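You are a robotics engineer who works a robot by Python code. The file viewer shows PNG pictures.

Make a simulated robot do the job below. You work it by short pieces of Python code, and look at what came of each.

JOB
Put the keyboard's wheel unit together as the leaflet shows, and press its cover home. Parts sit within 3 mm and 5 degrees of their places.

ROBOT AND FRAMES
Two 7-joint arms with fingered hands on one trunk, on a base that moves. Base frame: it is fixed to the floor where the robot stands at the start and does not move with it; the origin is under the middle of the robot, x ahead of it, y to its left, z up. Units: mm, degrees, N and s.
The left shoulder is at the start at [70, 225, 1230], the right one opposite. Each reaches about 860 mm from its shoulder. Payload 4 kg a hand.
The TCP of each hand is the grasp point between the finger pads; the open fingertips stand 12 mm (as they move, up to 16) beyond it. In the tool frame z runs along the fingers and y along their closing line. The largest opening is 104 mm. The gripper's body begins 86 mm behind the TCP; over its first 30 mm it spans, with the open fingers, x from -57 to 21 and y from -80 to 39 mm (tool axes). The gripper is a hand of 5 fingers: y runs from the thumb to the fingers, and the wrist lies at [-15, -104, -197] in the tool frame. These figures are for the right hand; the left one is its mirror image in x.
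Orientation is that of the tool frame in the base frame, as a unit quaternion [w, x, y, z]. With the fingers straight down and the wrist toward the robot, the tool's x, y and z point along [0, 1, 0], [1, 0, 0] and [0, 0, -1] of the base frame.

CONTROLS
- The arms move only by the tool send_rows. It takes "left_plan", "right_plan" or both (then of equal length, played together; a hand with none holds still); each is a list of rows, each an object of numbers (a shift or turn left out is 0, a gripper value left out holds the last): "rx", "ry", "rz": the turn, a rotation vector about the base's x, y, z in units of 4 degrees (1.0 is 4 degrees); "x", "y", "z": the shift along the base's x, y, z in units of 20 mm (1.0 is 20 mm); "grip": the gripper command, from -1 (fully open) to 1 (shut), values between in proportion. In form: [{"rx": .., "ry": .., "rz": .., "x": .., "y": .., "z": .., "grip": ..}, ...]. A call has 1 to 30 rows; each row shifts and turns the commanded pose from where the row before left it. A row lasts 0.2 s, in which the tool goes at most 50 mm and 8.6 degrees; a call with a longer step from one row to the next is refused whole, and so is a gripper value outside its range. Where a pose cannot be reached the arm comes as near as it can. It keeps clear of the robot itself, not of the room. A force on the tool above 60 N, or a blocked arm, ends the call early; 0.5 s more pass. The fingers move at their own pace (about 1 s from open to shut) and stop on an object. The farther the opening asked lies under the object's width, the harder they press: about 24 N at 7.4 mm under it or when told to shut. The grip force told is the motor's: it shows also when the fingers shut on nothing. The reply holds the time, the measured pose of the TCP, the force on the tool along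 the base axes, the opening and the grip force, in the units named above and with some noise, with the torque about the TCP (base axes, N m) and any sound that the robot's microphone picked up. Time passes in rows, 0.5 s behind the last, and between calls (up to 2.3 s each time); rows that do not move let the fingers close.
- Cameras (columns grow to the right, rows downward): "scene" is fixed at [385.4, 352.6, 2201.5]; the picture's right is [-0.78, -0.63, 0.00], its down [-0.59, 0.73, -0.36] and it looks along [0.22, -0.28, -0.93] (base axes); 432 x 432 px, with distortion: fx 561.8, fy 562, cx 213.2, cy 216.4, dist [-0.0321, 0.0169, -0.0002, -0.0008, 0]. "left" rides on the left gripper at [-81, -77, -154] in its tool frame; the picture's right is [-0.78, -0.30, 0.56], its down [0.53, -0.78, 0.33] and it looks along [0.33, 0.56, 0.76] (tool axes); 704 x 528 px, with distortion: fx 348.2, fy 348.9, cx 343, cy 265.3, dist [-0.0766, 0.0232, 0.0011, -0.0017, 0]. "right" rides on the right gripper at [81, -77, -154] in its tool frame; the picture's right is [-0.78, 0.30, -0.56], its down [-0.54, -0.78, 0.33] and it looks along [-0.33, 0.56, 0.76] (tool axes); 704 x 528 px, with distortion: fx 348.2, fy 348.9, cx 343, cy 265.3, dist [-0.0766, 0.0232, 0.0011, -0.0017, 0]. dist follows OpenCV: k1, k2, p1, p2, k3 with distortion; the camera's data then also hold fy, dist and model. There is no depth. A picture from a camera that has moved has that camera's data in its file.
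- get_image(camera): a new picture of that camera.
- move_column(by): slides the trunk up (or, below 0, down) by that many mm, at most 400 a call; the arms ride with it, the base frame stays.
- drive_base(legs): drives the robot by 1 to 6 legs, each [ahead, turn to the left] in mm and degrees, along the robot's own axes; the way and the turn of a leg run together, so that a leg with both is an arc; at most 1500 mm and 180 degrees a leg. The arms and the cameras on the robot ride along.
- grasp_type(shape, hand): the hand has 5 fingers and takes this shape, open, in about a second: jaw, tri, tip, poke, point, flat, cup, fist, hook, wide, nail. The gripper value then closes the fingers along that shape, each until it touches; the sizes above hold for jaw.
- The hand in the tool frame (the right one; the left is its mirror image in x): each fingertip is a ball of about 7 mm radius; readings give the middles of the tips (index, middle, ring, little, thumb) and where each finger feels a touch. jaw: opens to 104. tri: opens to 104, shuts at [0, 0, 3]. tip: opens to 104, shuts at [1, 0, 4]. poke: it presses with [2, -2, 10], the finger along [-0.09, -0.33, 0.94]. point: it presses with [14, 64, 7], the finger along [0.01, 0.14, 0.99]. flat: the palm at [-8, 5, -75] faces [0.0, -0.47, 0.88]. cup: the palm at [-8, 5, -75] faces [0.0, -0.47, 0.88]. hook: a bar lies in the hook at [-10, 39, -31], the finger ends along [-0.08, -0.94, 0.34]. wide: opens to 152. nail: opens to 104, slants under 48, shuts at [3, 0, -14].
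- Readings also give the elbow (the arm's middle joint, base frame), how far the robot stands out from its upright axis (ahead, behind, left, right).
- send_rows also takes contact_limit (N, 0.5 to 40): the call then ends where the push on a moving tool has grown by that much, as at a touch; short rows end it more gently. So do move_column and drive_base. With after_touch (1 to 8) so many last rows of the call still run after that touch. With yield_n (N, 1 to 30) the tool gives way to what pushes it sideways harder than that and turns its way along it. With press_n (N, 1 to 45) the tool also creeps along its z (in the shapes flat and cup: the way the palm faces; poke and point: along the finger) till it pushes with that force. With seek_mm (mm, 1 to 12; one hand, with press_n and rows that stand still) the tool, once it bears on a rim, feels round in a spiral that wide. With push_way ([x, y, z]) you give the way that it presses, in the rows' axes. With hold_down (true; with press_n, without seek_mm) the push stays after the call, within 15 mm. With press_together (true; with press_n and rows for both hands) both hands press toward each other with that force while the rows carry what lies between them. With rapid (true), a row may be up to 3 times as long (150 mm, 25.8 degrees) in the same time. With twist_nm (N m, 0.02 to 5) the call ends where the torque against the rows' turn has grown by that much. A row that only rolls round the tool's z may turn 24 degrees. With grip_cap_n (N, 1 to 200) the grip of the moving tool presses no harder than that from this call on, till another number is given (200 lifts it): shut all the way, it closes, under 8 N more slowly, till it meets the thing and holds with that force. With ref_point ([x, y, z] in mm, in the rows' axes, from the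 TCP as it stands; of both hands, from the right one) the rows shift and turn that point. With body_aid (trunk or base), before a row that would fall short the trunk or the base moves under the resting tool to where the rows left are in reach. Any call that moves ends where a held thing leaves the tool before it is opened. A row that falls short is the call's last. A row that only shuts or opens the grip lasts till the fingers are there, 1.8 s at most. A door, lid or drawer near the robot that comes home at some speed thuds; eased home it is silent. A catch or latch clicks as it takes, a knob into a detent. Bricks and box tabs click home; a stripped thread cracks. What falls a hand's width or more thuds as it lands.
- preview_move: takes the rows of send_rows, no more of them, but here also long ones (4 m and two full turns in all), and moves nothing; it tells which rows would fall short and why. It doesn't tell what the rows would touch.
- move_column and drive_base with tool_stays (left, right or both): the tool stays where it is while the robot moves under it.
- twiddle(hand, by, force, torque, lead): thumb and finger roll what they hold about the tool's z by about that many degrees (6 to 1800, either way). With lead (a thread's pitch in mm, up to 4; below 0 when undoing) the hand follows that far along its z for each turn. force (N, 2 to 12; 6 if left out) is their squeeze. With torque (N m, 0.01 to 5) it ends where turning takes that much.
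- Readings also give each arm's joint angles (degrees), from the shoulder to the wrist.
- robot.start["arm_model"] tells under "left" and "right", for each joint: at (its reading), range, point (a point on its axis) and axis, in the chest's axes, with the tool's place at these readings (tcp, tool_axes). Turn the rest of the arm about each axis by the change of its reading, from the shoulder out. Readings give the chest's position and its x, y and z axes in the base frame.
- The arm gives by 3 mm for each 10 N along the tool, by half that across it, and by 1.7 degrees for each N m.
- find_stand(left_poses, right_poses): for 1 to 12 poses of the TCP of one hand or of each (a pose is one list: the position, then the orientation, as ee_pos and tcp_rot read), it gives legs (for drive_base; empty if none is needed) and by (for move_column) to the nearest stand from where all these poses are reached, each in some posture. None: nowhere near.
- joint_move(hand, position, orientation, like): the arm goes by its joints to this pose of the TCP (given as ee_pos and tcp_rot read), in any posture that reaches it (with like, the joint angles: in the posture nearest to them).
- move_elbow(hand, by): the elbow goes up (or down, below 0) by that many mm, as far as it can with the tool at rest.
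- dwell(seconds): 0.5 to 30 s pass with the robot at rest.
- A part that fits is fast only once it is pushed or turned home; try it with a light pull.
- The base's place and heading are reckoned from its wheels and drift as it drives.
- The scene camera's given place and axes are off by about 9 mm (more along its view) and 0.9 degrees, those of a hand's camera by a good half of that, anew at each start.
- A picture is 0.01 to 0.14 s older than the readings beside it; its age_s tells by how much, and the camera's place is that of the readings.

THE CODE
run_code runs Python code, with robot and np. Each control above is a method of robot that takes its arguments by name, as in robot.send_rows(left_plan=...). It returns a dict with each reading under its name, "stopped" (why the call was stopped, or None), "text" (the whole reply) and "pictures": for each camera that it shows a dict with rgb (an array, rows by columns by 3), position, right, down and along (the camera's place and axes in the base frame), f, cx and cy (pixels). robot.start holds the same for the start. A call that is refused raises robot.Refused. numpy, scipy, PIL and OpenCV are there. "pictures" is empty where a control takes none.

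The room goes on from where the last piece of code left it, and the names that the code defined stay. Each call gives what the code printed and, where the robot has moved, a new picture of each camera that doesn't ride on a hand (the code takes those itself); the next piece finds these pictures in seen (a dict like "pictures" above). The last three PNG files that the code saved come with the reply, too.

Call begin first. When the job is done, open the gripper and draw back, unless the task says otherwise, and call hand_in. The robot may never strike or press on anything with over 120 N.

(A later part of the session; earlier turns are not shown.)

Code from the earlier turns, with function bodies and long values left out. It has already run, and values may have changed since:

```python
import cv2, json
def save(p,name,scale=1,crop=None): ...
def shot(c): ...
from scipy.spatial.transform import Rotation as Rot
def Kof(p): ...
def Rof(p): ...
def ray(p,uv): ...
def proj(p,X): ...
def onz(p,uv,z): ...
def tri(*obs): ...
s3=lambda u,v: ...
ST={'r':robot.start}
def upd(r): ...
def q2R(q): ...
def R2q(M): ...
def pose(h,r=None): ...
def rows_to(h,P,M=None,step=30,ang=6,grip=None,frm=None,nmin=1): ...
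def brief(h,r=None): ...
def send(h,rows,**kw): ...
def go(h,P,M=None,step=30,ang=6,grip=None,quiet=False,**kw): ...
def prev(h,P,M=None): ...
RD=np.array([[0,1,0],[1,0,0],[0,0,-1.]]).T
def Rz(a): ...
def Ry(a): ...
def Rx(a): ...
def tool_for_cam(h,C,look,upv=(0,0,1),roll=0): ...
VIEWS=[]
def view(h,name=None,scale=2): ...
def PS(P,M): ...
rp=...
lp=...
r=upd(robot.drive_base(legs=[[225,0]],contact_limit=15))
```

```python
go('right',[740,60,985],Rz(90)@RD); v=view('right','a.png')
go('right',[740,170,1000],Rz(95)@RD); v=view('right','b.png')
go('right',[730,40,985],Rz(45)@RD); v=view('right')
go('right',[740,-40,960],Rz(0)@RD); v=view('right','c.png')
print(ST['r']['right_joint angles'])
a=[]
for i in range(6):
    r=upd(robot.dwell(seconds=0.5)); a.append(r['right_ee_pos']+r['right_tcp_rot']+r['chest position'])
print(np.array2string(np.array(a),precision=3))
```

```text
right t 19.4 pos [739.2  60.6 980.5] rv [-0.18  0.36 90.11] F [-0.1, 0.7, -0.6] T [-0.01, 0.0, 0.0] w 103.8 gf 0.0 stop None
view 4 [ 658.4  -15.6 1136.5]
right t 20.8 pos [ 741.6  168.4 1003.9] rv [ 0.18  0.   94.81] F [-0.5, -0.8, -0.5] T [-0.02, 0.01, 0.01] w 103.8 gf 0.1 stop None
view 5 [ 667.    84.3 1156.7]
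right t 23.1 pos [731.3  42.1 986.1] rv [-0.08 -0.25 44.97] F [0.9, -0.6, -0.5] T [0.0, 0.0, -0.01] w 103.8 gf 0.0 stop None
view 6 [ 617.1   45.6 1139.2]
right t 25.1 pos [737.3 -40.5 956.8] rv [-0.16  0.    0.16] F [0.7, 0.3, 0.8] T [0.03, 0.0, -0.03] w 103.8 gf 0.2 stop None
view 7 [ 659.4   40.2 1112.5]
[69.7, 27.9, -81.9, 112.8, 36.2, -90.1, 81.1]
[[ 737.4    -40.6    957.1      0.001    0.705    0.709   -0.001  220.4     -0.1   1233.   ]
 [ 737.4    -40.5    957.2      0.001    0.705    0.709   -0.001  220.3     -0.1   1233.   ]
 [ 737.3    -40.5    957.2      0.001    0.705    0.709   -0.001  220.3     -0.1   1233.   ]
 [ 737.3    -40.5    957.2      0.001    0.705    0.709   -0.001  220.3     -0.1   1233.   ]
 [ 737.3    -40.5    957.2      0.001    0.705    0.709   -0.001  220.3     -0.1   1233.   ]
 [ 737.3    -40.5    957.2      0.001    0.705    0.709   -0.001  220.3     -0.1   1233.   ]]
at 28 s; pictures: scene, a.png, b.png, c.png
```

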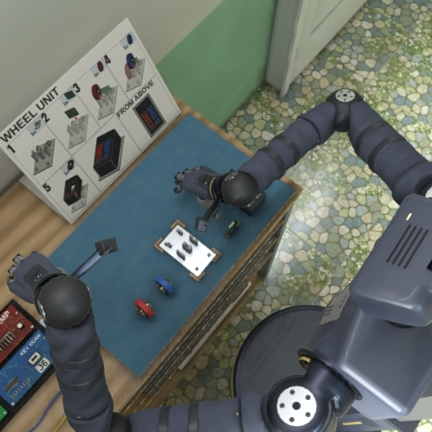

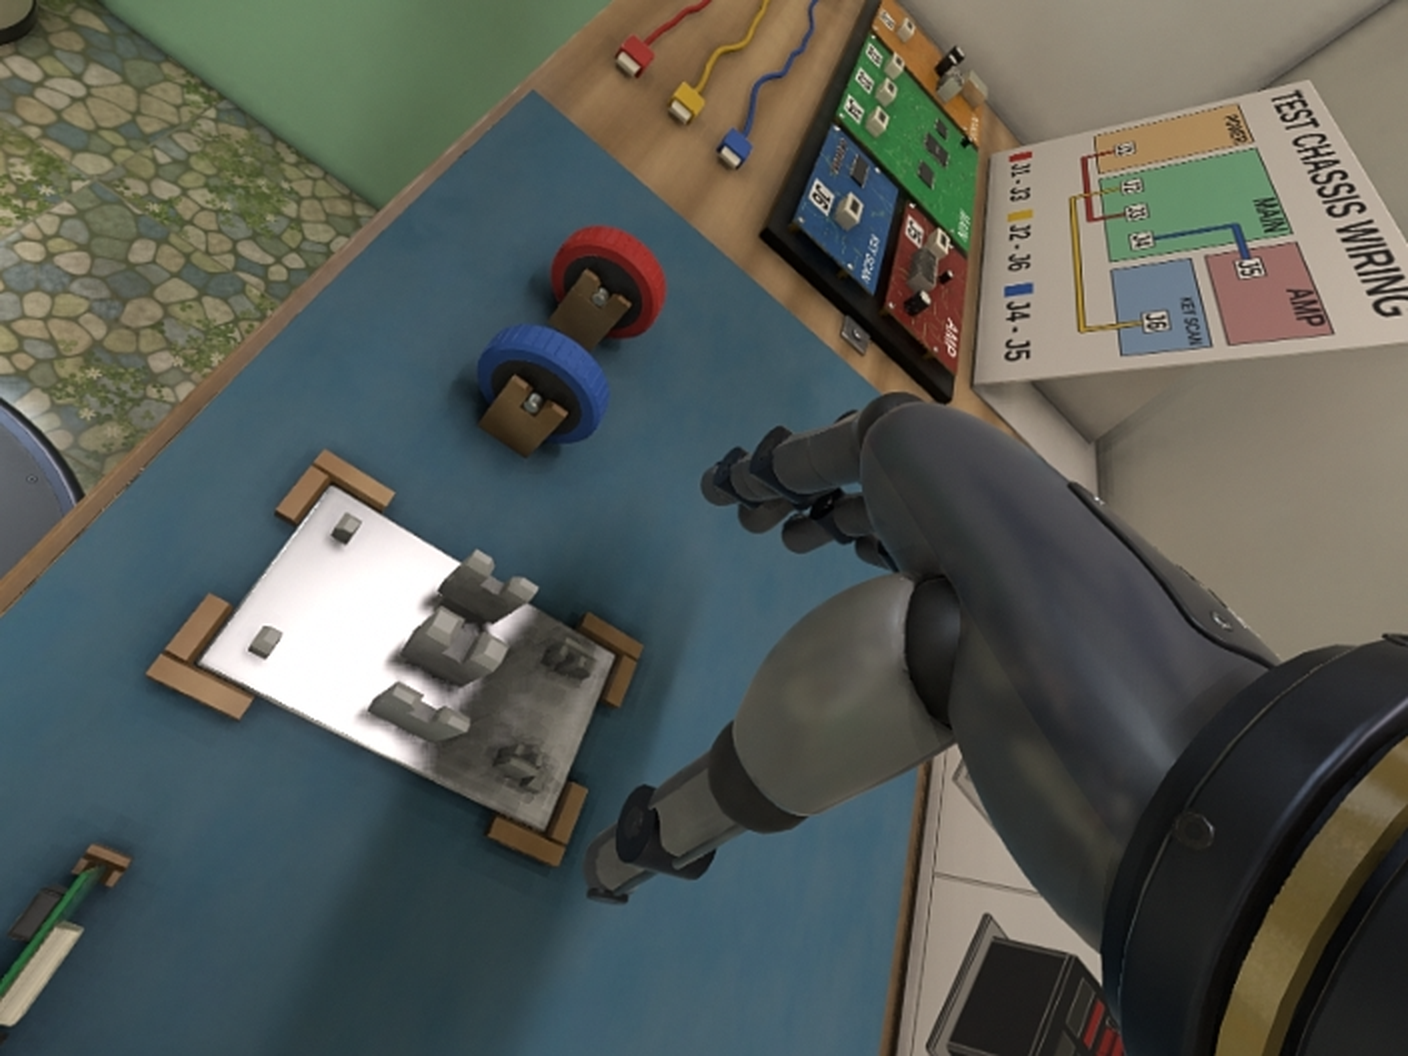

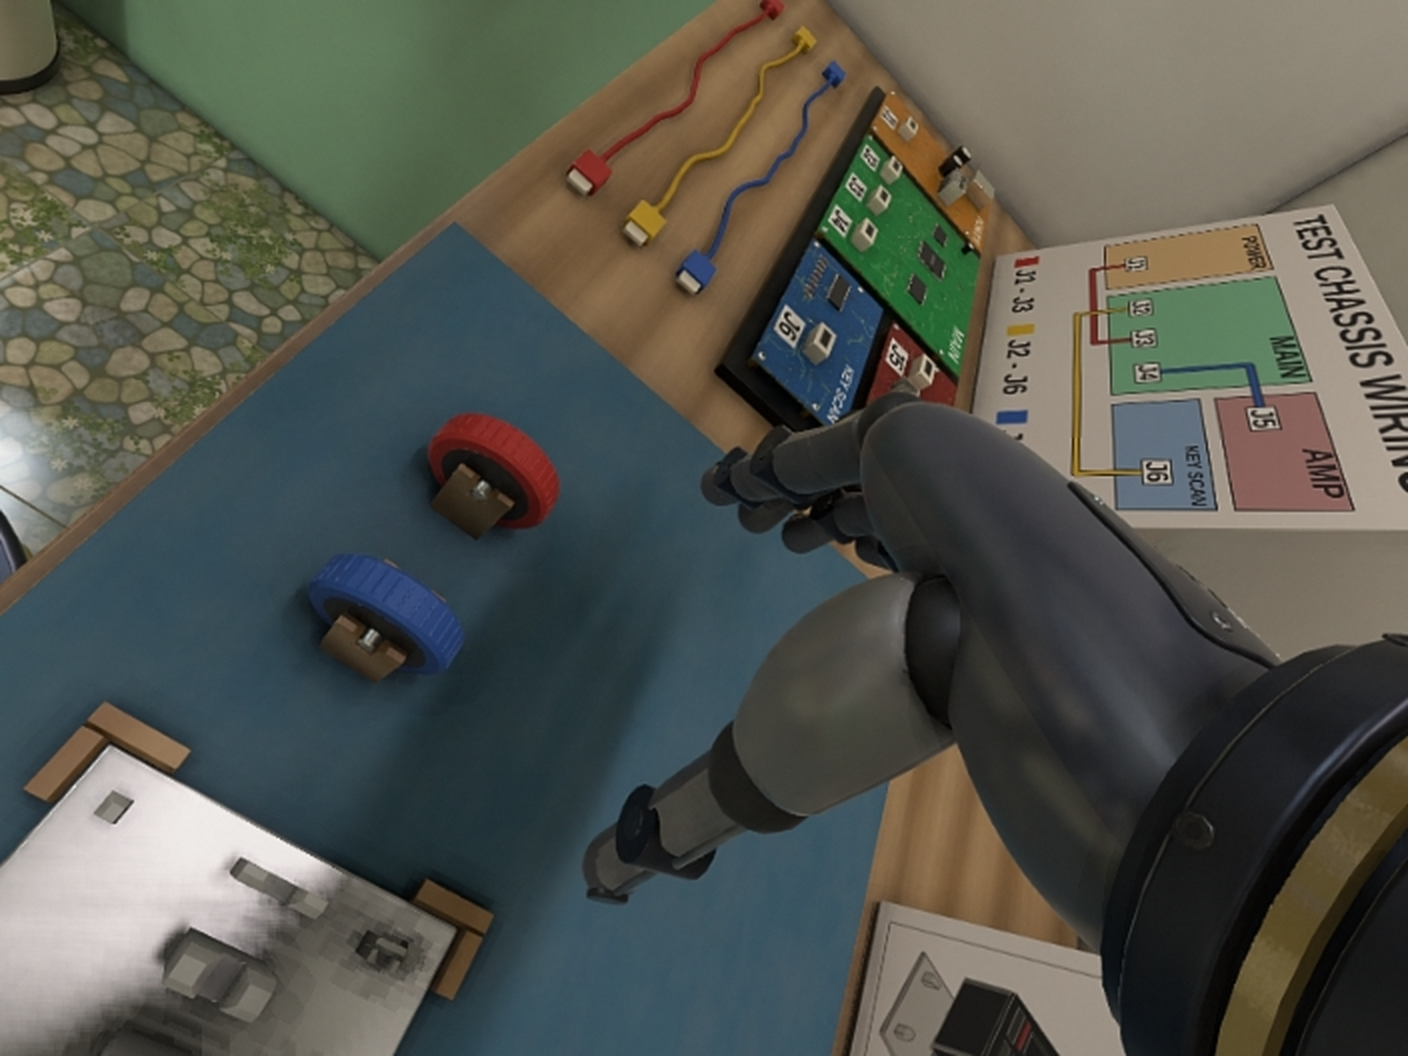

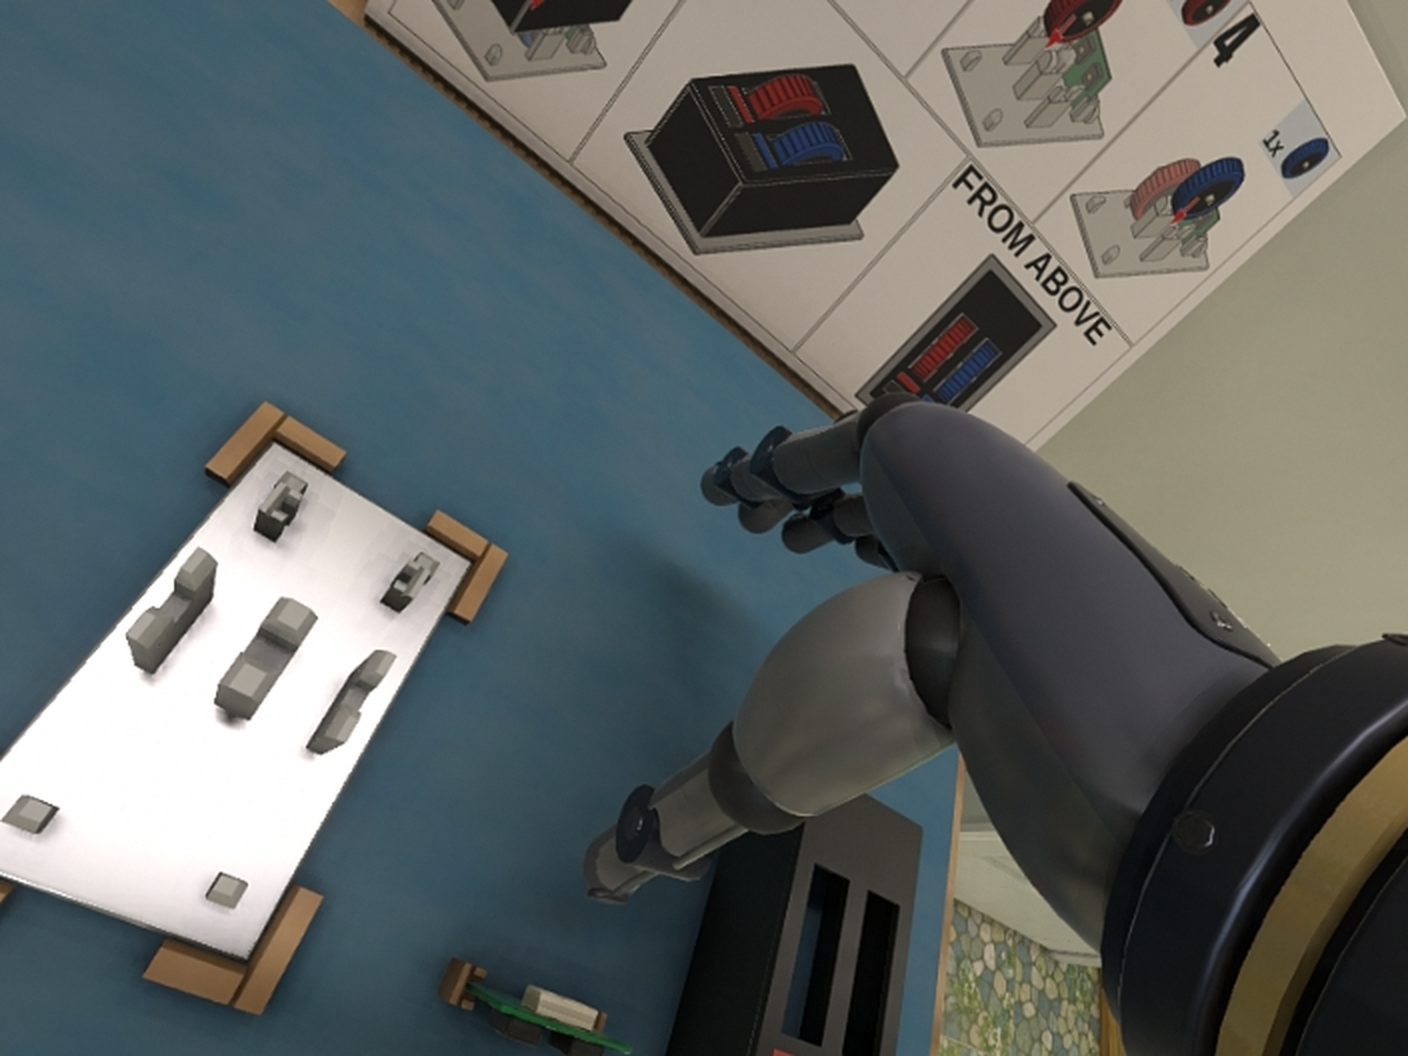

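```python
def still(h,s=0.5): return upd(robot.dwell(seconds=s))
def goto(h,P,M=None,tol=0.6,step=30,ang=6,quiet=False,it=3,**kw):
    if M is None: M=pose(h)[1]
    r=go(h,P,M,step,ang,quiet=True,**kw)
    if r['stopped']: brief(h,r); return r
    for i in range(it):
        r=still(h)
        p,M0=pose(h); e=np.linalg.norm(p-P); ea=np.degrees(Rot.from_matrix(M@M0.T).magnitude())
        if (e<tol and ea<0.35) or i==it-1: break
        if e>12 or ea>5: print('FAR OFF',e,ea); break
        r=go(h,P,M,quiet=True)
        if r['stopped']: break
    if not quiet: brief(h,r)
    return r
def look(h,P,M,name=None):
    go(h,P,M,quiet=True); still(h,0.8); brief(h); return view(h,name)
v=view('right')
look('right',[720,-110,1000],Rz(10)@RD)
look('right',[720,-20,1010],Rz(20)@Ry(-25)@RD,'a.png')
look('right',[700,30,1000],Rz(50)@Rx(25)@RD,'b.png')
look('right',[760,40,1000],Rz(60)@Rx(-20)@RD)
look('right',[760,-60,1000],Rz(90)@RD)
look('right',[730,-130,1010],Rz(90)@RD,'c.png')
look('right',[700,-200,1020],Rz(50)@RD)
```

```text
view 8 [ 659.2   40.2 1112.8]
right t 30.0 pos [ 721.5 -109.4 1001.7] rv [ 0.08 -0.08  9.66] F [0.0, -0.2, 0.1] T [0.0, 0.02, 0.0] w 103.8 gf 0.0 stop None
view 9 [ 632.   -42.1 1155.5]
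right t 32.3 pos [ 717.8  -19.9 1010.9] rv [  4.51 -24.7   19.86] F [0.0, -0.6, -0.3] T [-0.03, 0.0, 0.03] w 103.8 gf 0.1 stop None
view 10 [ 563.4    9.7 1117.2]
right t 35.3 pos [699.2  29.8 999.1] rv [23.18 10.7  49.47] F [-0.4, -0.7, 0.9] T [-0.01, -0.01, -0.03] w 103.8 gf 0.1 stop None
view 11 [ 641.7  -23.8 1172.7]
right t 38.1 pos [762.   38.7 999.6] rv [-17.89 -10.05  59.29] F [-0.3, 0.7, -0.2] T [0.01, 0.01, 0.04] w 103.8 gf 0.0 stop None
view 12 [ 611.8   36.4 1118.4]
right t 40.7 pos [ 759.8  -60.9 1001.5] rv [ 0.09 -0.09 89.89] F [-0.5, -0.3, 0.8] T [-0.02, -0.02, 0.01] w 103.8 gf 0.2 stop None
view 13 [ 678.9 -135.9 1154.4]
right t 42.7 pos [ 730.4 -131.6 1007.5] rv [ 0.09 -0.09 89.89] F [0.0, -0.6, -0.1] T [0.02, 0.01, 0.04] w 103.8 gf 0.1 stop None
view 14 [ 648.4 -207.5 1161.6]
right t 45.3 pos [ 699.  -198.4 1020.9] rv [-0.42 -0.08 50.01] F [0.0, 0.2, -0.5] T [-0.04, 0.02, -0.03] w 103.8 gf 0.0 stop None
view 15 [ 587.4 -202.9 1175.2]
at 45 s; pictures: scene, a.png, b.png, c.png
```

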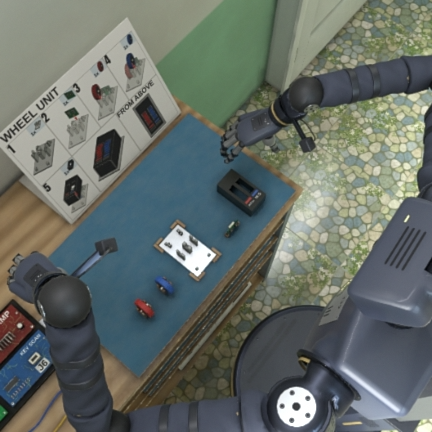

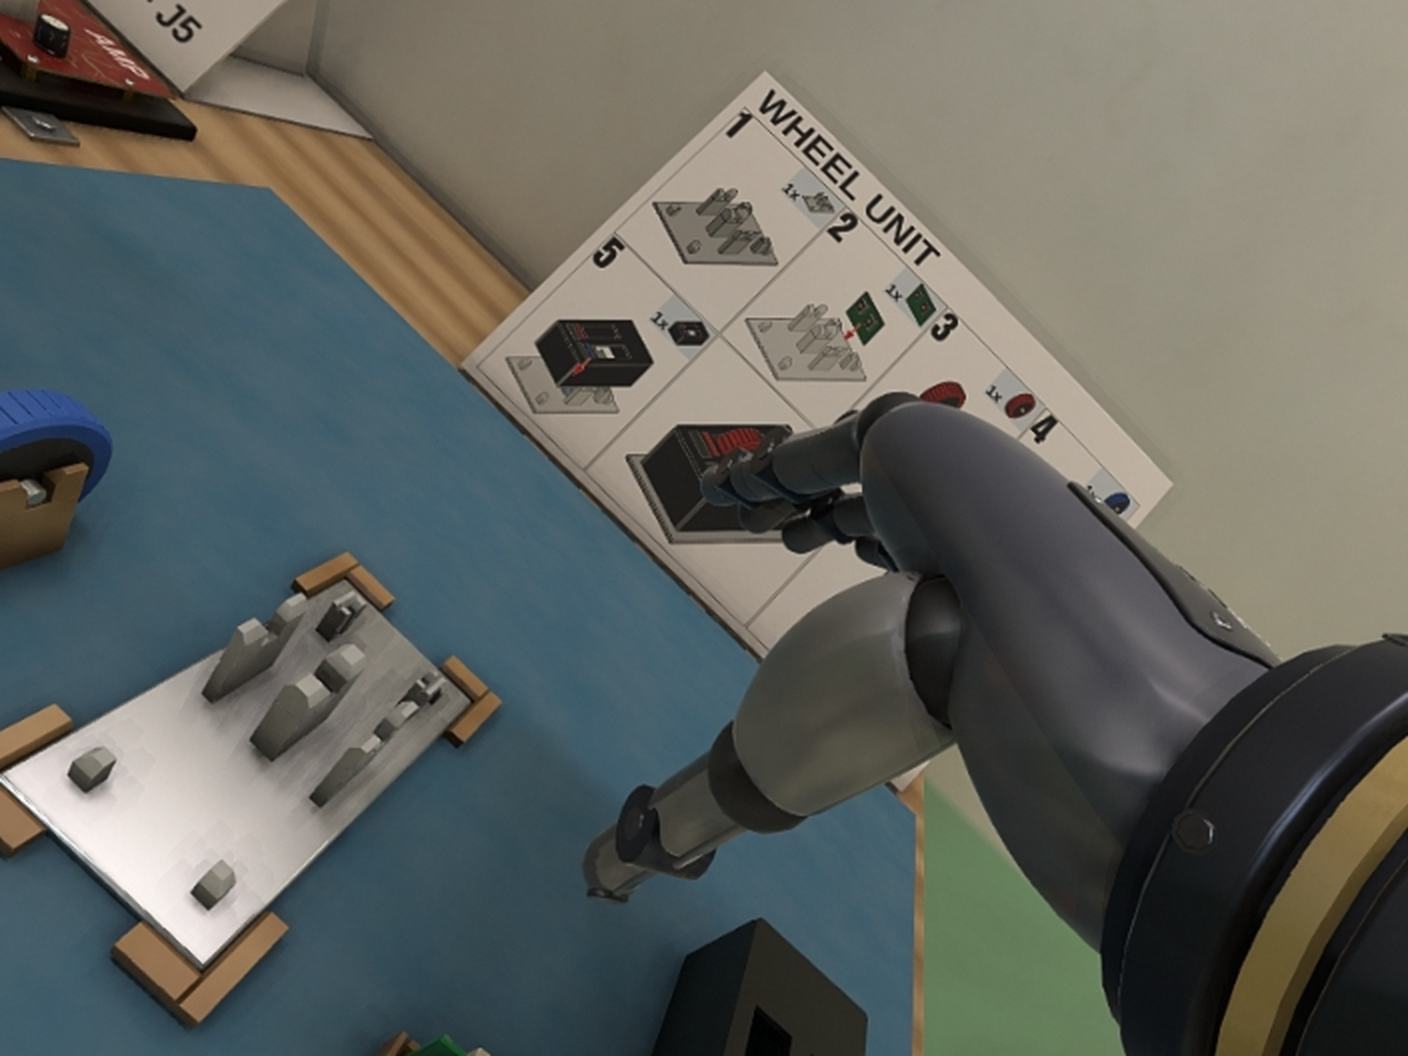

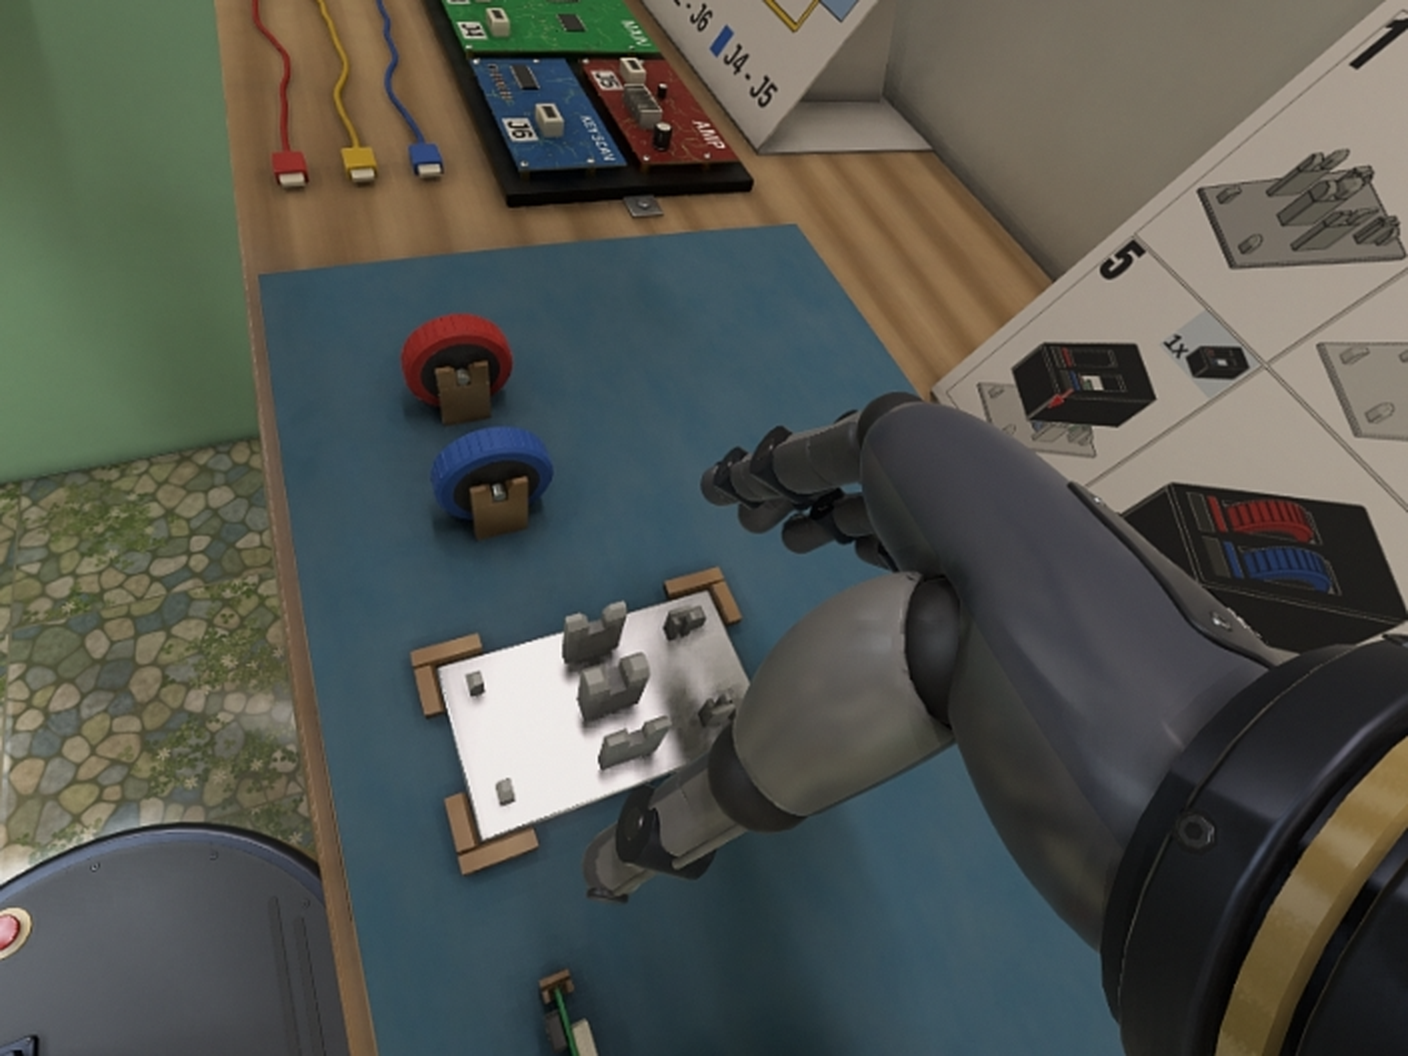

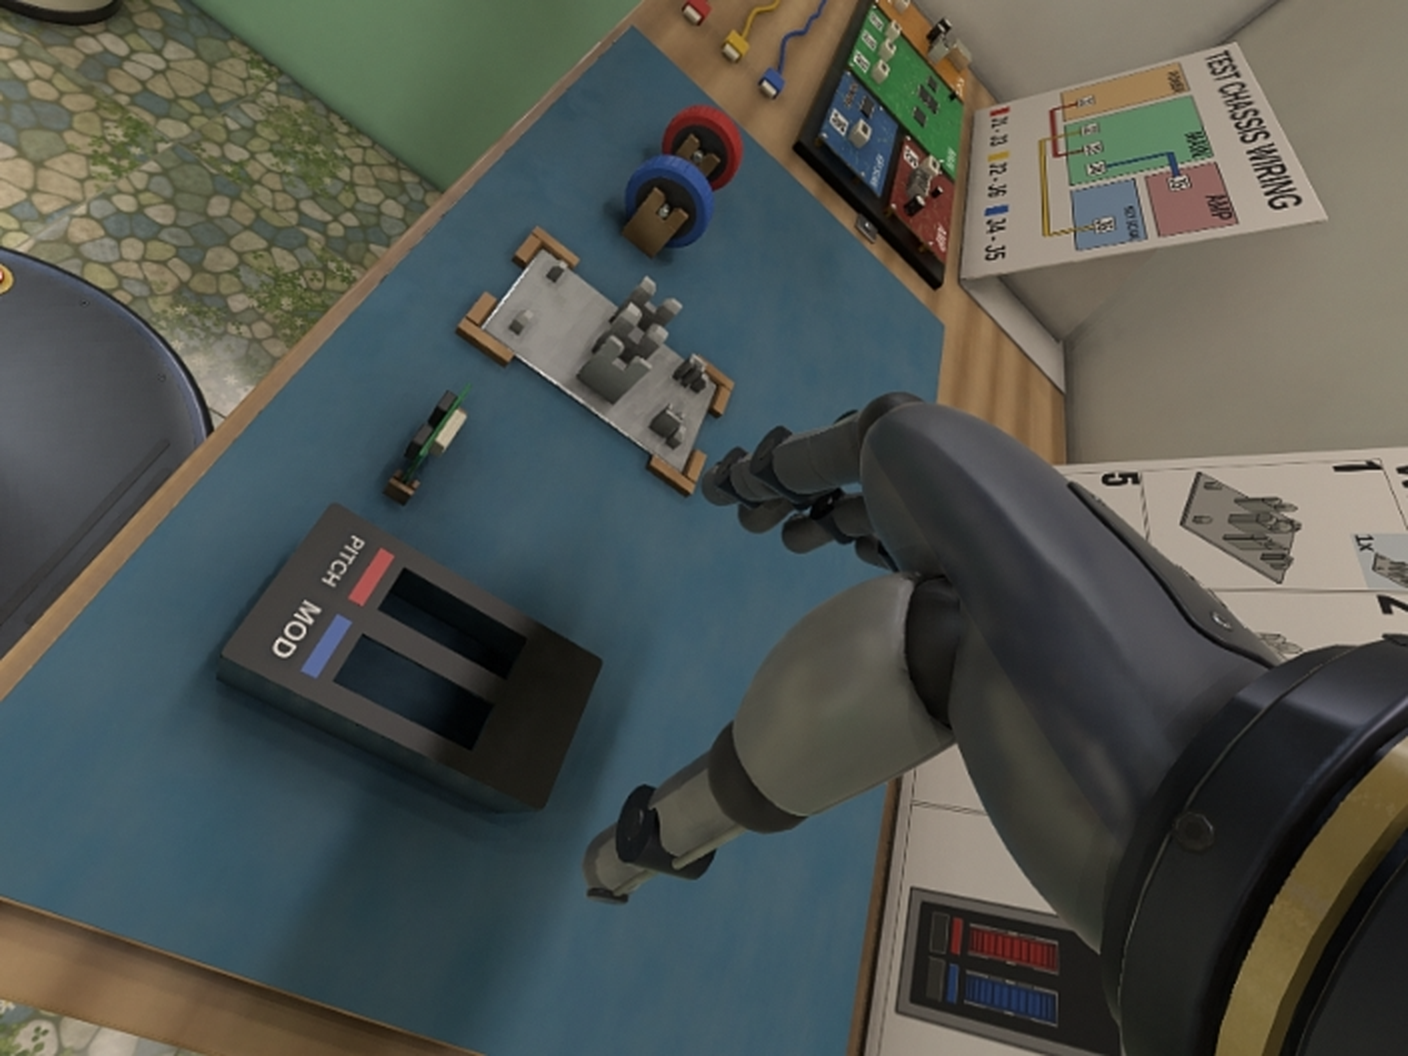

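```python
go('right',[660,-280,1080],Rz(40)@RD)
look('left',[720,300,1020],Rz(-10)@RD,'a.png')
look('left',[720,200,1000],Rz(-20)@RD)
look('left',[720,150,1010],Rz(-20)@Ry(-25)@RD)
look('left',[700,90,1000],Rz(-50)@Rx(-25)@RD,'b.png')
look('left',[760,70,1000],Rz(-60)@Rx(20)@RD)
look('left',[750,40,1000],Rz(-90)@RD)
look('left',[750,160,1000],Rz(-90)@RD,'c.png')
look('left',[740,270,1010],Rz(-70)@RD)
print(ST['r']['left_joint angles'])
```

```text
right t 46.6 pos [ 659.  -279.5 1080.5] rv [ 0.25 -0.08 39.95] F [-0.2, 0.7, -0.6] T [-0.01, 0.02, -0.03] w 103.8 gf 0.0 stop None
left t 49.4 pos [ 720.8  300.6 1018.3] rv [ 0.24 -0.08 -9.82] F [0.3, 0.0, -0.2] T [0.02, 0.0, 0.01] w 103.6 gf 0.1 stop None
view 16 [ 632.9  234.2 1173.2]
left t 51.5 pos [ 723.   200.9 1000. ] rv [ -0.24   0.08 -19.95] F [0.2, -0.5, -0.4] T [-0.01, 0.01, 0.0] w 103.6 gf 0.0 stop None
view 17 [ 622.6  151.2 1155.7]
left t 53.6 pos [ 718.4  148.1 1010.4] rv [ -4.19 -24.54 -19.86] F [-0.5, -0.7, 1.0] T [-0.04, 0.0, -0.03] w 103.6 gf 0.0 stop None
view 18 [ 564.5  119.7 1118. ]
left t 56.7 pos [700.1  90.8 999.7] rv [-23.52  10.54 -49.31] F [0.9, 0.0, 0.0] T [0.02, 0.01, 0.01] w 103.6 gf 0.1 stop None
view 19 [ 644.3  145.3 1174. ]
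left t 59.4 pos [ 760.5   69.8 1000.6] rv [ 18.16 -10.31 -59.24] F [-0.8, 0.4, 0.9] T [0.01, 0.02, 0.01] w 103.6 gf 0.1 stop None
view 20 [ 610.8   72.5 1118.3]
left t 61.9 pos [750.3  39.7 998.9] rv [ -0.36  -0.18 -90.11] F [0.2, 0.4, -0.2] T [-0.02, 0.0, 0.0] w 103.6 gf 0.0 stop None
view 21 [ 669.9  116.5 1154.3]
left t 64.2 pos [750.5 159.9 998. ] rv [  0.36  -0.   -90.  ] F [-0.4, -0.9, 0.9] T [0.02, 0.01, 0.01] w 103.6 gf 0.1 stop None
view 22 [ 668.6  238.1 1150.8]
left t 66.3 pos [ 738.6  270.7 1011.8] rv [ -0.26   0.09 -69.96] F [0.5, 0.0, -0.3] T [0.03, -0.01, 0.04] w 103.6 gf 0.1 stop None
view 23 [ 638.4  315.1 1167.1]
[52.5, 57.8, -41.7, 97.2, 96.6, -78.5, -40.5]
at 66 s; pictures: scene, a.png, b.png, c.png
```

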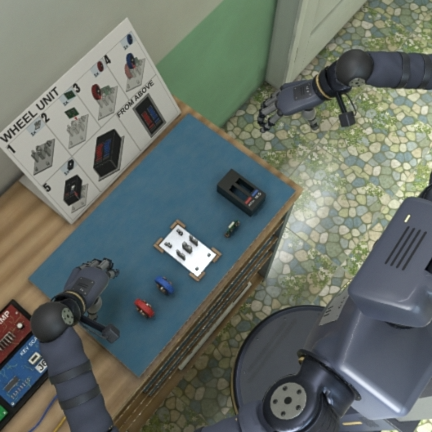

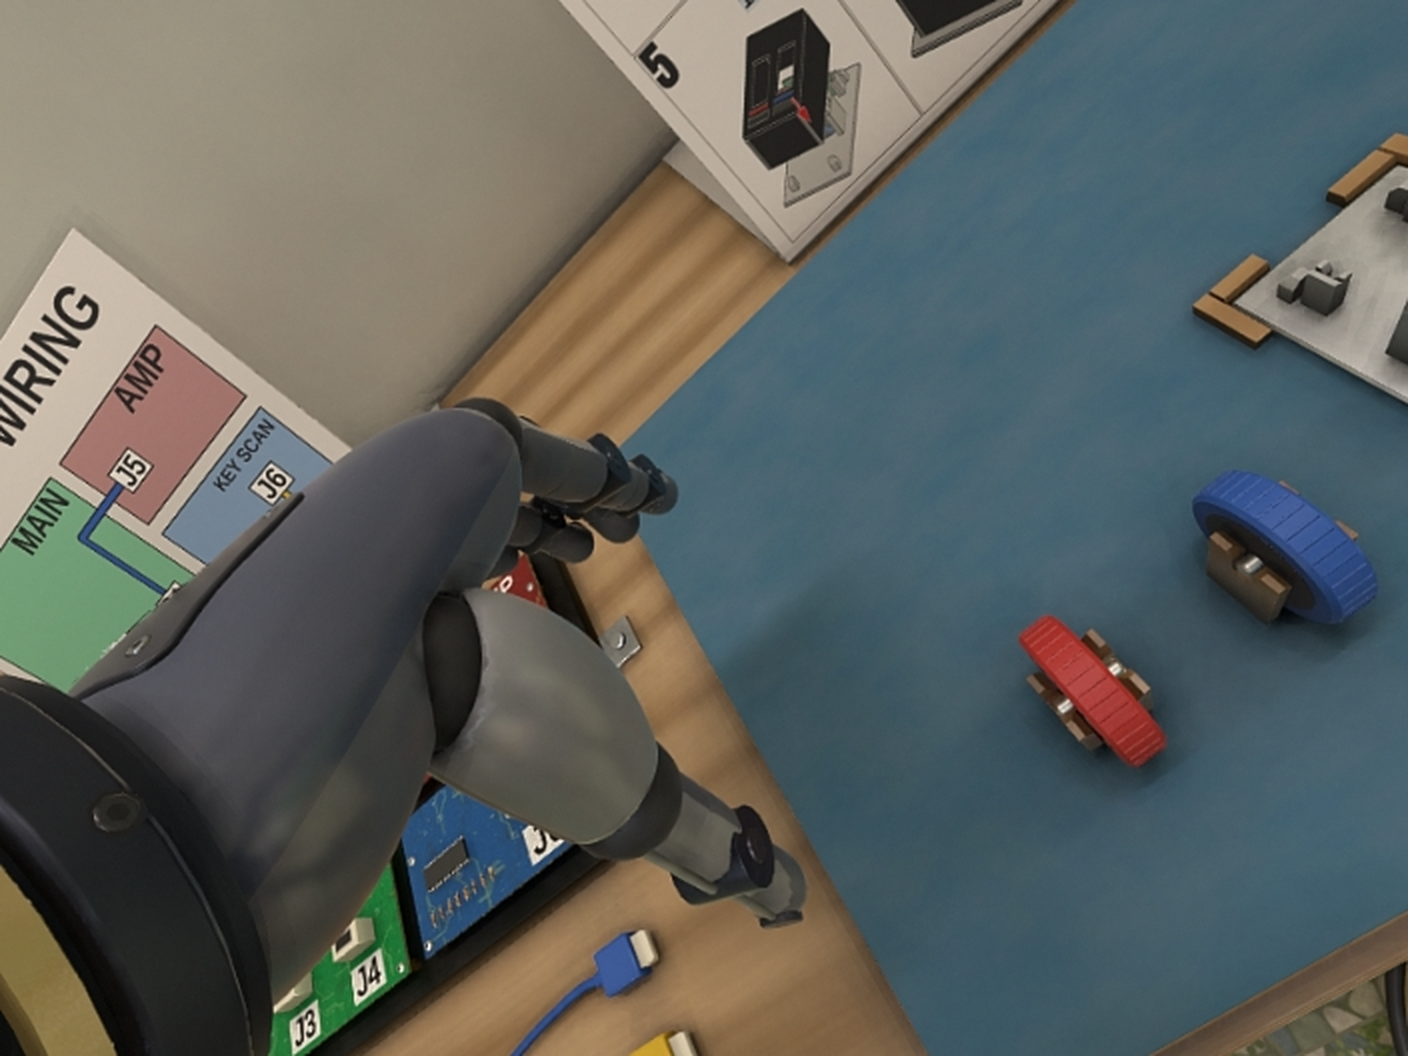

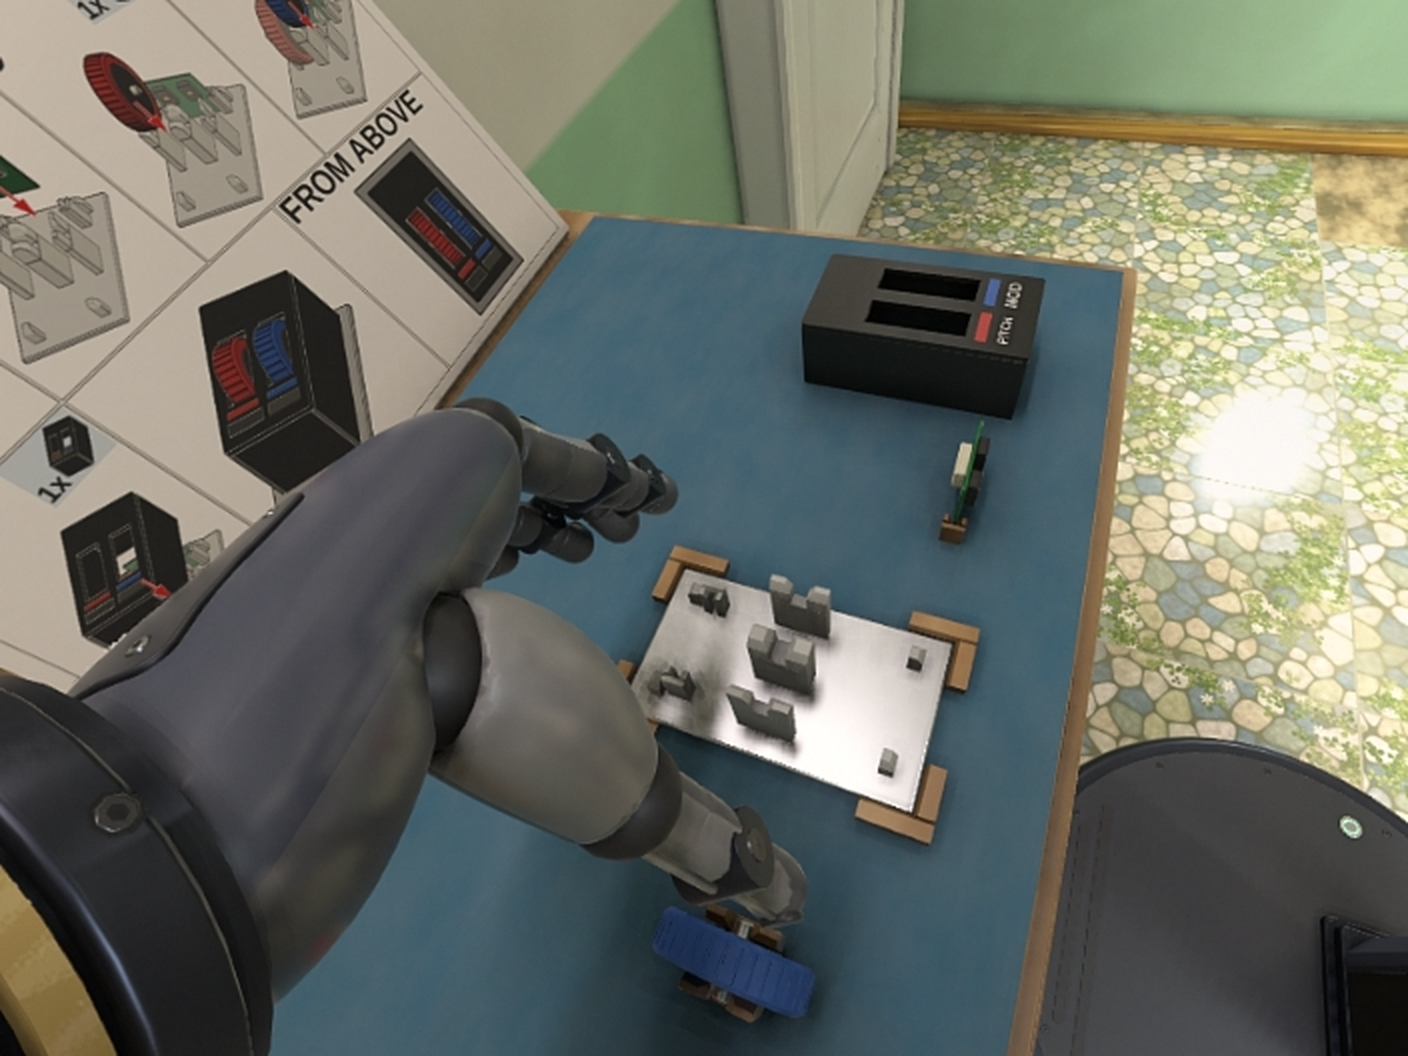

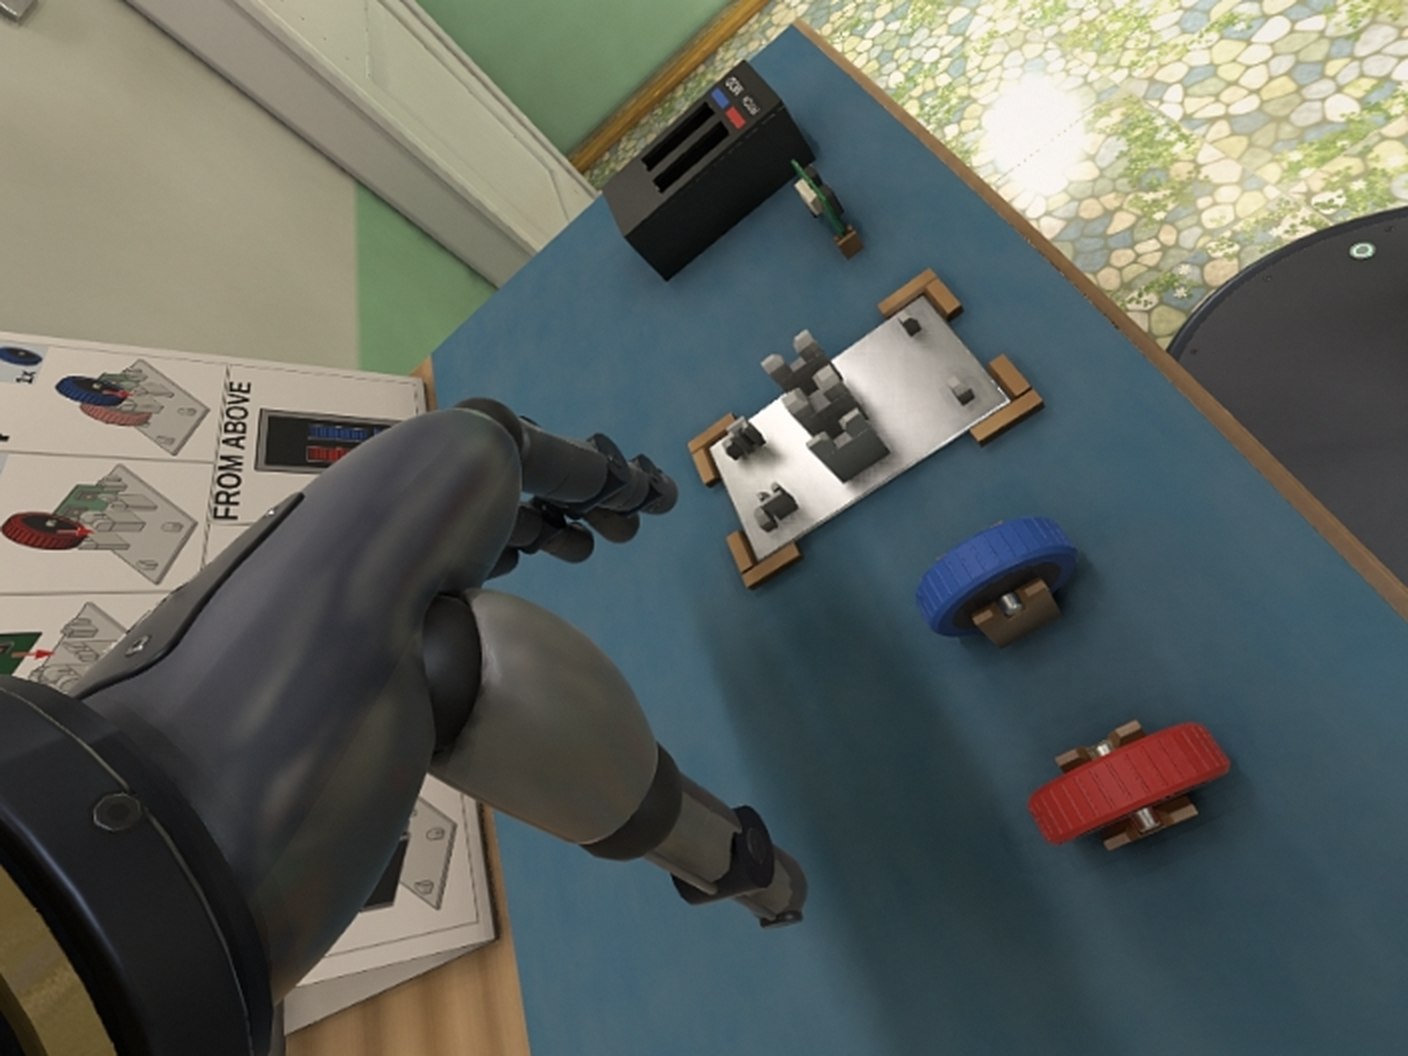

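```python
import time, pickle
from scipy.sparse import lil_matrix
def handmask(h):
    m=np.full((1056,1408),255,np.uint8)
    poly=np.array([(690,470),(770,410),(890,380),(960,400),(1100,470),(1290,640),(1408,620),(1408,1056),(1090,1056),(1090,950),(940,760),(800,850),(720,890),(600,920),(570,870),(630,770),(700,740),(740,660),(850,570),(780,565),(690,510)],np.int32)
    if h=='left':
        poly=np.array([(690,490),(620,425),(490,385),(420,400),(290,480),(70,680),(0,660),(0,1056),(290,1056),(290,1000),(440,790),(580,860),(670,905),(780,940),(820,890),(770,795),(680,745),(630,660),(520,580),(600,570),(680,525)],np.int32)
    cv2.fillPoly(m,[poly],0); return m
sift=cv2.SIFT_create(nfeatures=4000,contrastThreshold=0.02)
def feats(p):
    if 'kp' in p: return
    g=cv2.cvtColor(p['rgb'],cv2.COLOR_RGB2GRAY)
    g=cv2.resize(g,None,fx=2,fy=2,interpolation=cv2.INTER_CUBIC)
    k,d=sift.detectAndCompute(g,handmask(p['h']))
    uv=np.array([x.pt for x in k])-0.25
    p['kp']=(uv+.5)/2-.5; d=np.sqrt(d/(d.sum(1,keepdims=True)+1e-9)); p['des']=d.astype(np.float32); p['ks']=np.array([x.size for x in k])/2
def rays(p,uv):
    n=cv2.undistortPointsIter(np.array(uv,float).reshape(-1,1,2),Kof(p),np.array(p['dist'],float),None,None,(3,50,1e-9))[:,0]
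    d=np.c_[n,np.ones(len(n))]@Rof(p).T; return d/np.linalg.norm(d,axis=1,keepdims=True)
t0=time.time()
IDS=list(range(1,len(VIEWS)))
for i in IDS: feats(VIEWS[i])
bf=cv2.BFMatcher()
MATCH={}
for i in IDS:
    for j in IDS:
        if j<=i: continue
        a,b=VIEWS[i],VIEWS[j]
        mm=bf.knnMatch(a['des'],b['des'],k=2)
        MATCH[i,j]=np.array([(m.queryIdx,m.trainIdx) for m,n in mm if m.distance<0.75*n.distance]).reshape(-1,2)
print(time.time()-t0,[len(VIEWS[i]['kp']) for i in IDS])
def pairtri(a,b,ua,ub):
    da,db=rays(a,ua),rays(b,ub); oa,ob=np.array(a['position']),np.array(b['position'])
    w=oa-ob; c=(da*db).sum(1); d=da@w; e=db@w; den=1-c*c+1e-12
    s=(c*e-d)/den; t=(e-c*d)/den
    Xa=oa+s[:,None]*da; Xb=ob+t[:,None]*db
    return (Xa+Xb)/2,np.linalg.norm(Xa-Xb,axis=1)/np.maximum(1,(s+t)/2)*348,s,t,np.degrees(np.arccos(np.clip(c,-1,1)))
def tracks(V,thr):
    par={}
    def find(x):
        while par.setdefault(x,x)!=x: par[x]=par[par[x]]; x=par[x]
        return x
    for (i,j),m in MATCH.items():
        if len(m)<4: continue
        X,e,s,t,ang=pairtri(V[i],V[j],V[i]['kp'][m[:,0]],V[j]['kp'][m[:,1]])
        ok=(e<thr)&(s>100)&(t>100)&(s<900)&(t<900)&(X[:,2]>840)&(ang>4)&(V[i]['ks'][m[:,0]]<9)&(V[j]['ks'][m[:,1]]<9)
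        for a,b in m[ok]:
            ka=(i,)+tuple(np.round(V[i]['kp'][a],2)); kb=(j,)+tuple(np.round(V[j]['kp'][b],2))
            par[find(ka)]=find(kb)
    T={}
    for x in list(par): T.setdefault(find(x),[]).append(x)
    T=[t for t in T.values() if len(t)>=3 and len({x[0] for x in t})==len(t)]
    return T
T=tracks(VIEWS,12); print(len(T),np.bincount([len(t) for t in T]),np.bincount([x[0] for t in T for x in t]))
```

```text
80.88018321990967 [3536, 3518, 3484, 3583, 3488, 2534, 3113, 3015, 3055, 2091, 3469, 1316, 3501, 3592, 3520, 2490, 2674, 3017, 3785, 1761, 3722, 3603, 3615]
1526 [  0   0   0 591 339 220 127  78  61  45  36  16   3   5   2   1   0   0   1   0   1] [  0 248 477 351 312 240 323 370 348 417 346 409 224 298 304 393 194 349 460 236 226 124 187 312]
at 66 s; pictures: none, as the robot has not moved
```

```python
def corr(p,c,dv=None):
    # c: 6 vec in camera frame (rot deg, trans mm)
    q=dict(p); R0=Rof(p); o=np.array(p['position'],float)+R0@c[3:6]
    Rn=R0@Rot.from_rotvec(np.radians(c[:3])).as_matrix()
    if dv is not None:
        o=o+dv[3:]; Rn=Rot.from_rotvec(np.radians(dv[:3])).as_matrix()@Rn
    q['position']=o; q['right'],q['down'],q['along']=Rn.T
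    return q
def normuv(p,uv):
    return cv2.undistortPointsIter(np.array(uv,float).reshape(-1,1,2),Kof(p),np.array(p['dist'],float),None,None,(3,50,1e-9))[:,0]
def BA(T,IDS,x0=None,sr=0.05,st=0.3,iters=12):
    vi=np.array([x[0] for t in T for x in t]); ti=np.array([k for k,t in enumerate(T) for x in t]); uv=np.array([x[1:] for t in T for x in t])
    n=normuv(VIEWS[1],uv); dc=np.c_[n,np.ones(len(n))]; dc/=np.linalg.norm(dc,axis=1,keepdims=True)
    idx={v:k for k,v in enumerate(IDS)}; vk=np.array([idx[v] for v in vi])
    R0=np.array([Rof(VIEWS[v]) for v in IDS]); O0=np.array([VIEWS[v]['position'] for v in IDS],float); isl=np.array([VIEWS[v]['h']=='left' for v in IDS])
    sig=np.array([[sr*(3 if v<8 else 1)]*3+[st*(3 if v<8 else 1)]*3 for v in IDS])
    w=np.ones(len(vi))
    def res(x,full=False):
        C=np.where(isl[:,None],x[6:12],x[:6]); dv=x[12:].reshape(-1,6)
        Rn=Rot.from_rotvec(np.radians(dv[:,:3])).as_matrix()@R0@Rot.from_rotvec(np.radians(C[:,:3])).as_matrix()
        O=O0+np.einsum('nij,nj->ni',R0,C[:,3:])+dv[:,3:]
        d=np.einsum('nij,nj->ni',Rn[vk],dc); o=O[vk]
        ww=w.copy()
        for it in range(2):
            M=(np.eye(3)-d[:,:,None]*d[:,None,:])*(ww**2)[:,None,None]
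            A=np.zeros((len(T),3,3)); b=np.zeros((len(T),3)); np.add.at(A,ti,M); np.add.at(b,ti,np.einsum('nij,nj->ni',M,o))
            X=np.linalg.solve(A+1e-14*np.eye(3),b[...,None])[...,0]
            ww=w*300/np.linalg.norm(X[ti]-o,axis=1)
        c=np.einsum('nji,nj->ni',Rn[vk],X[ti]-o)
        e=(c[:,:2]/c[:,2:]-n)*348
        if full: return e,X
        return np.r_[(e*w[:,None]).ravel()/0.3,(dv/sig).ravel(),x[:12]/np.array([1,1,1,8,8,8]*2)]
    x=np.zeros(12+6*len(IDS)) if x0 is None else x0.copy()
    for it in range(iters):
        e,X=res(x,True); en=np.linalg.norm(e,axis=1); s=max(0.4,2*np.median(en)); w=1/np.sqrt(1+(en/s)**2)
        r0=res(x); J=np.array([(res(x+1e-4*np.eye(len(x))[k])-r0)/1e-4 for k in range(len(x))]).T
        x=x-np.linalg.lstsq(J,r0,rcond=None)[0]
    cov=np.linalg.inv(J.T@J); e,X=res(x,True)
    print('med',np.median(np.linalg.norm(e,axis=1)),'\nR',x[:6],'\nL',x[6:12],'\nsd',np.sqrt(np.diag(cov))[:12])
    return x,X,e
t0=time.time()
x,X,e=BA(T,IDS,iters=6); print(time.time()-t0); print(x[12:].reshape(-1,6))
```

```text
med 0.1908458149035599 
R [-0.15  0.69  0.25 -2.58  1.06 -9.19] 
L [ 0.36  0.12 -0.1  -1.38  0.87 -3.86] 
sd [0.03 0.03 0.04 0.23 0.21 0.32 0.03 0.03 0.04 0.25 0.23 0.32]
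7.878442764282227
[[ 0.01  0.05  0.17  0.61  0.52  0.72]
 [-0.02  0.07  0.02 -0.44 -0.36  0.51]
 [ 0.13 -0.02  0.03  0.75 -0.54  0.32]
 [-0.1   0.05 -0.03  0.62  0.93  0.23]
 [-0.02 -0.07 -0.01  0.25  0.27  0.21]
 [-0.02  0.06  0.06  0.92 -0.87  0.4 ]
 [-0.03  0.08  0.03  0.18  0.49 -0.42]
 [-0.01  0.05  0.04  0.08  0.55 -0.57]
 [-0.02  0.03  0.02 -0.34  0.5   0.22]
 [-0.05 -0.03 -0.04  0.3  -0.47  0.64]
 [-0.02 -0.07 -0.    1.35  0.07 -0.28]
 [ 0.05 -0.01 -0.03  0.34  0.19 -0.2 ]
 [ 0.01  0.02 -0.01 -0.23 -1.05 -0.07]
 [-0.01  0.07 -0.03 -0.05  0.2   0.4 ]
 [ 0.07  0.02  0.   -0.91 -0.21 -0.63]
 [-0.05  0.05  0.11 -0.83 -0.09 -0.06]
 [-0.02 -0.01  0.07 -0.    0.73 -0.02]
 [ 0.03 -0.05 -0.11  0.54  0.24  0.41]
 [ 0.03 -0.03 -0.04 -0.33  0.1   0.07]
 [-0.01 -0.03 -0.05  0.39 -0.68 -0.12]
 [ 0.07 -0.01  0.07 -0.4   1.1  -0.1 ]
 [-0.08 -0.07 -0.03  0.11 -1.18  0.82]
 [ 0.02  0.08 -0.03 -0.33 -0.04 -0.74]]
at 66 s; pictures: none, as the robot has not moved
```

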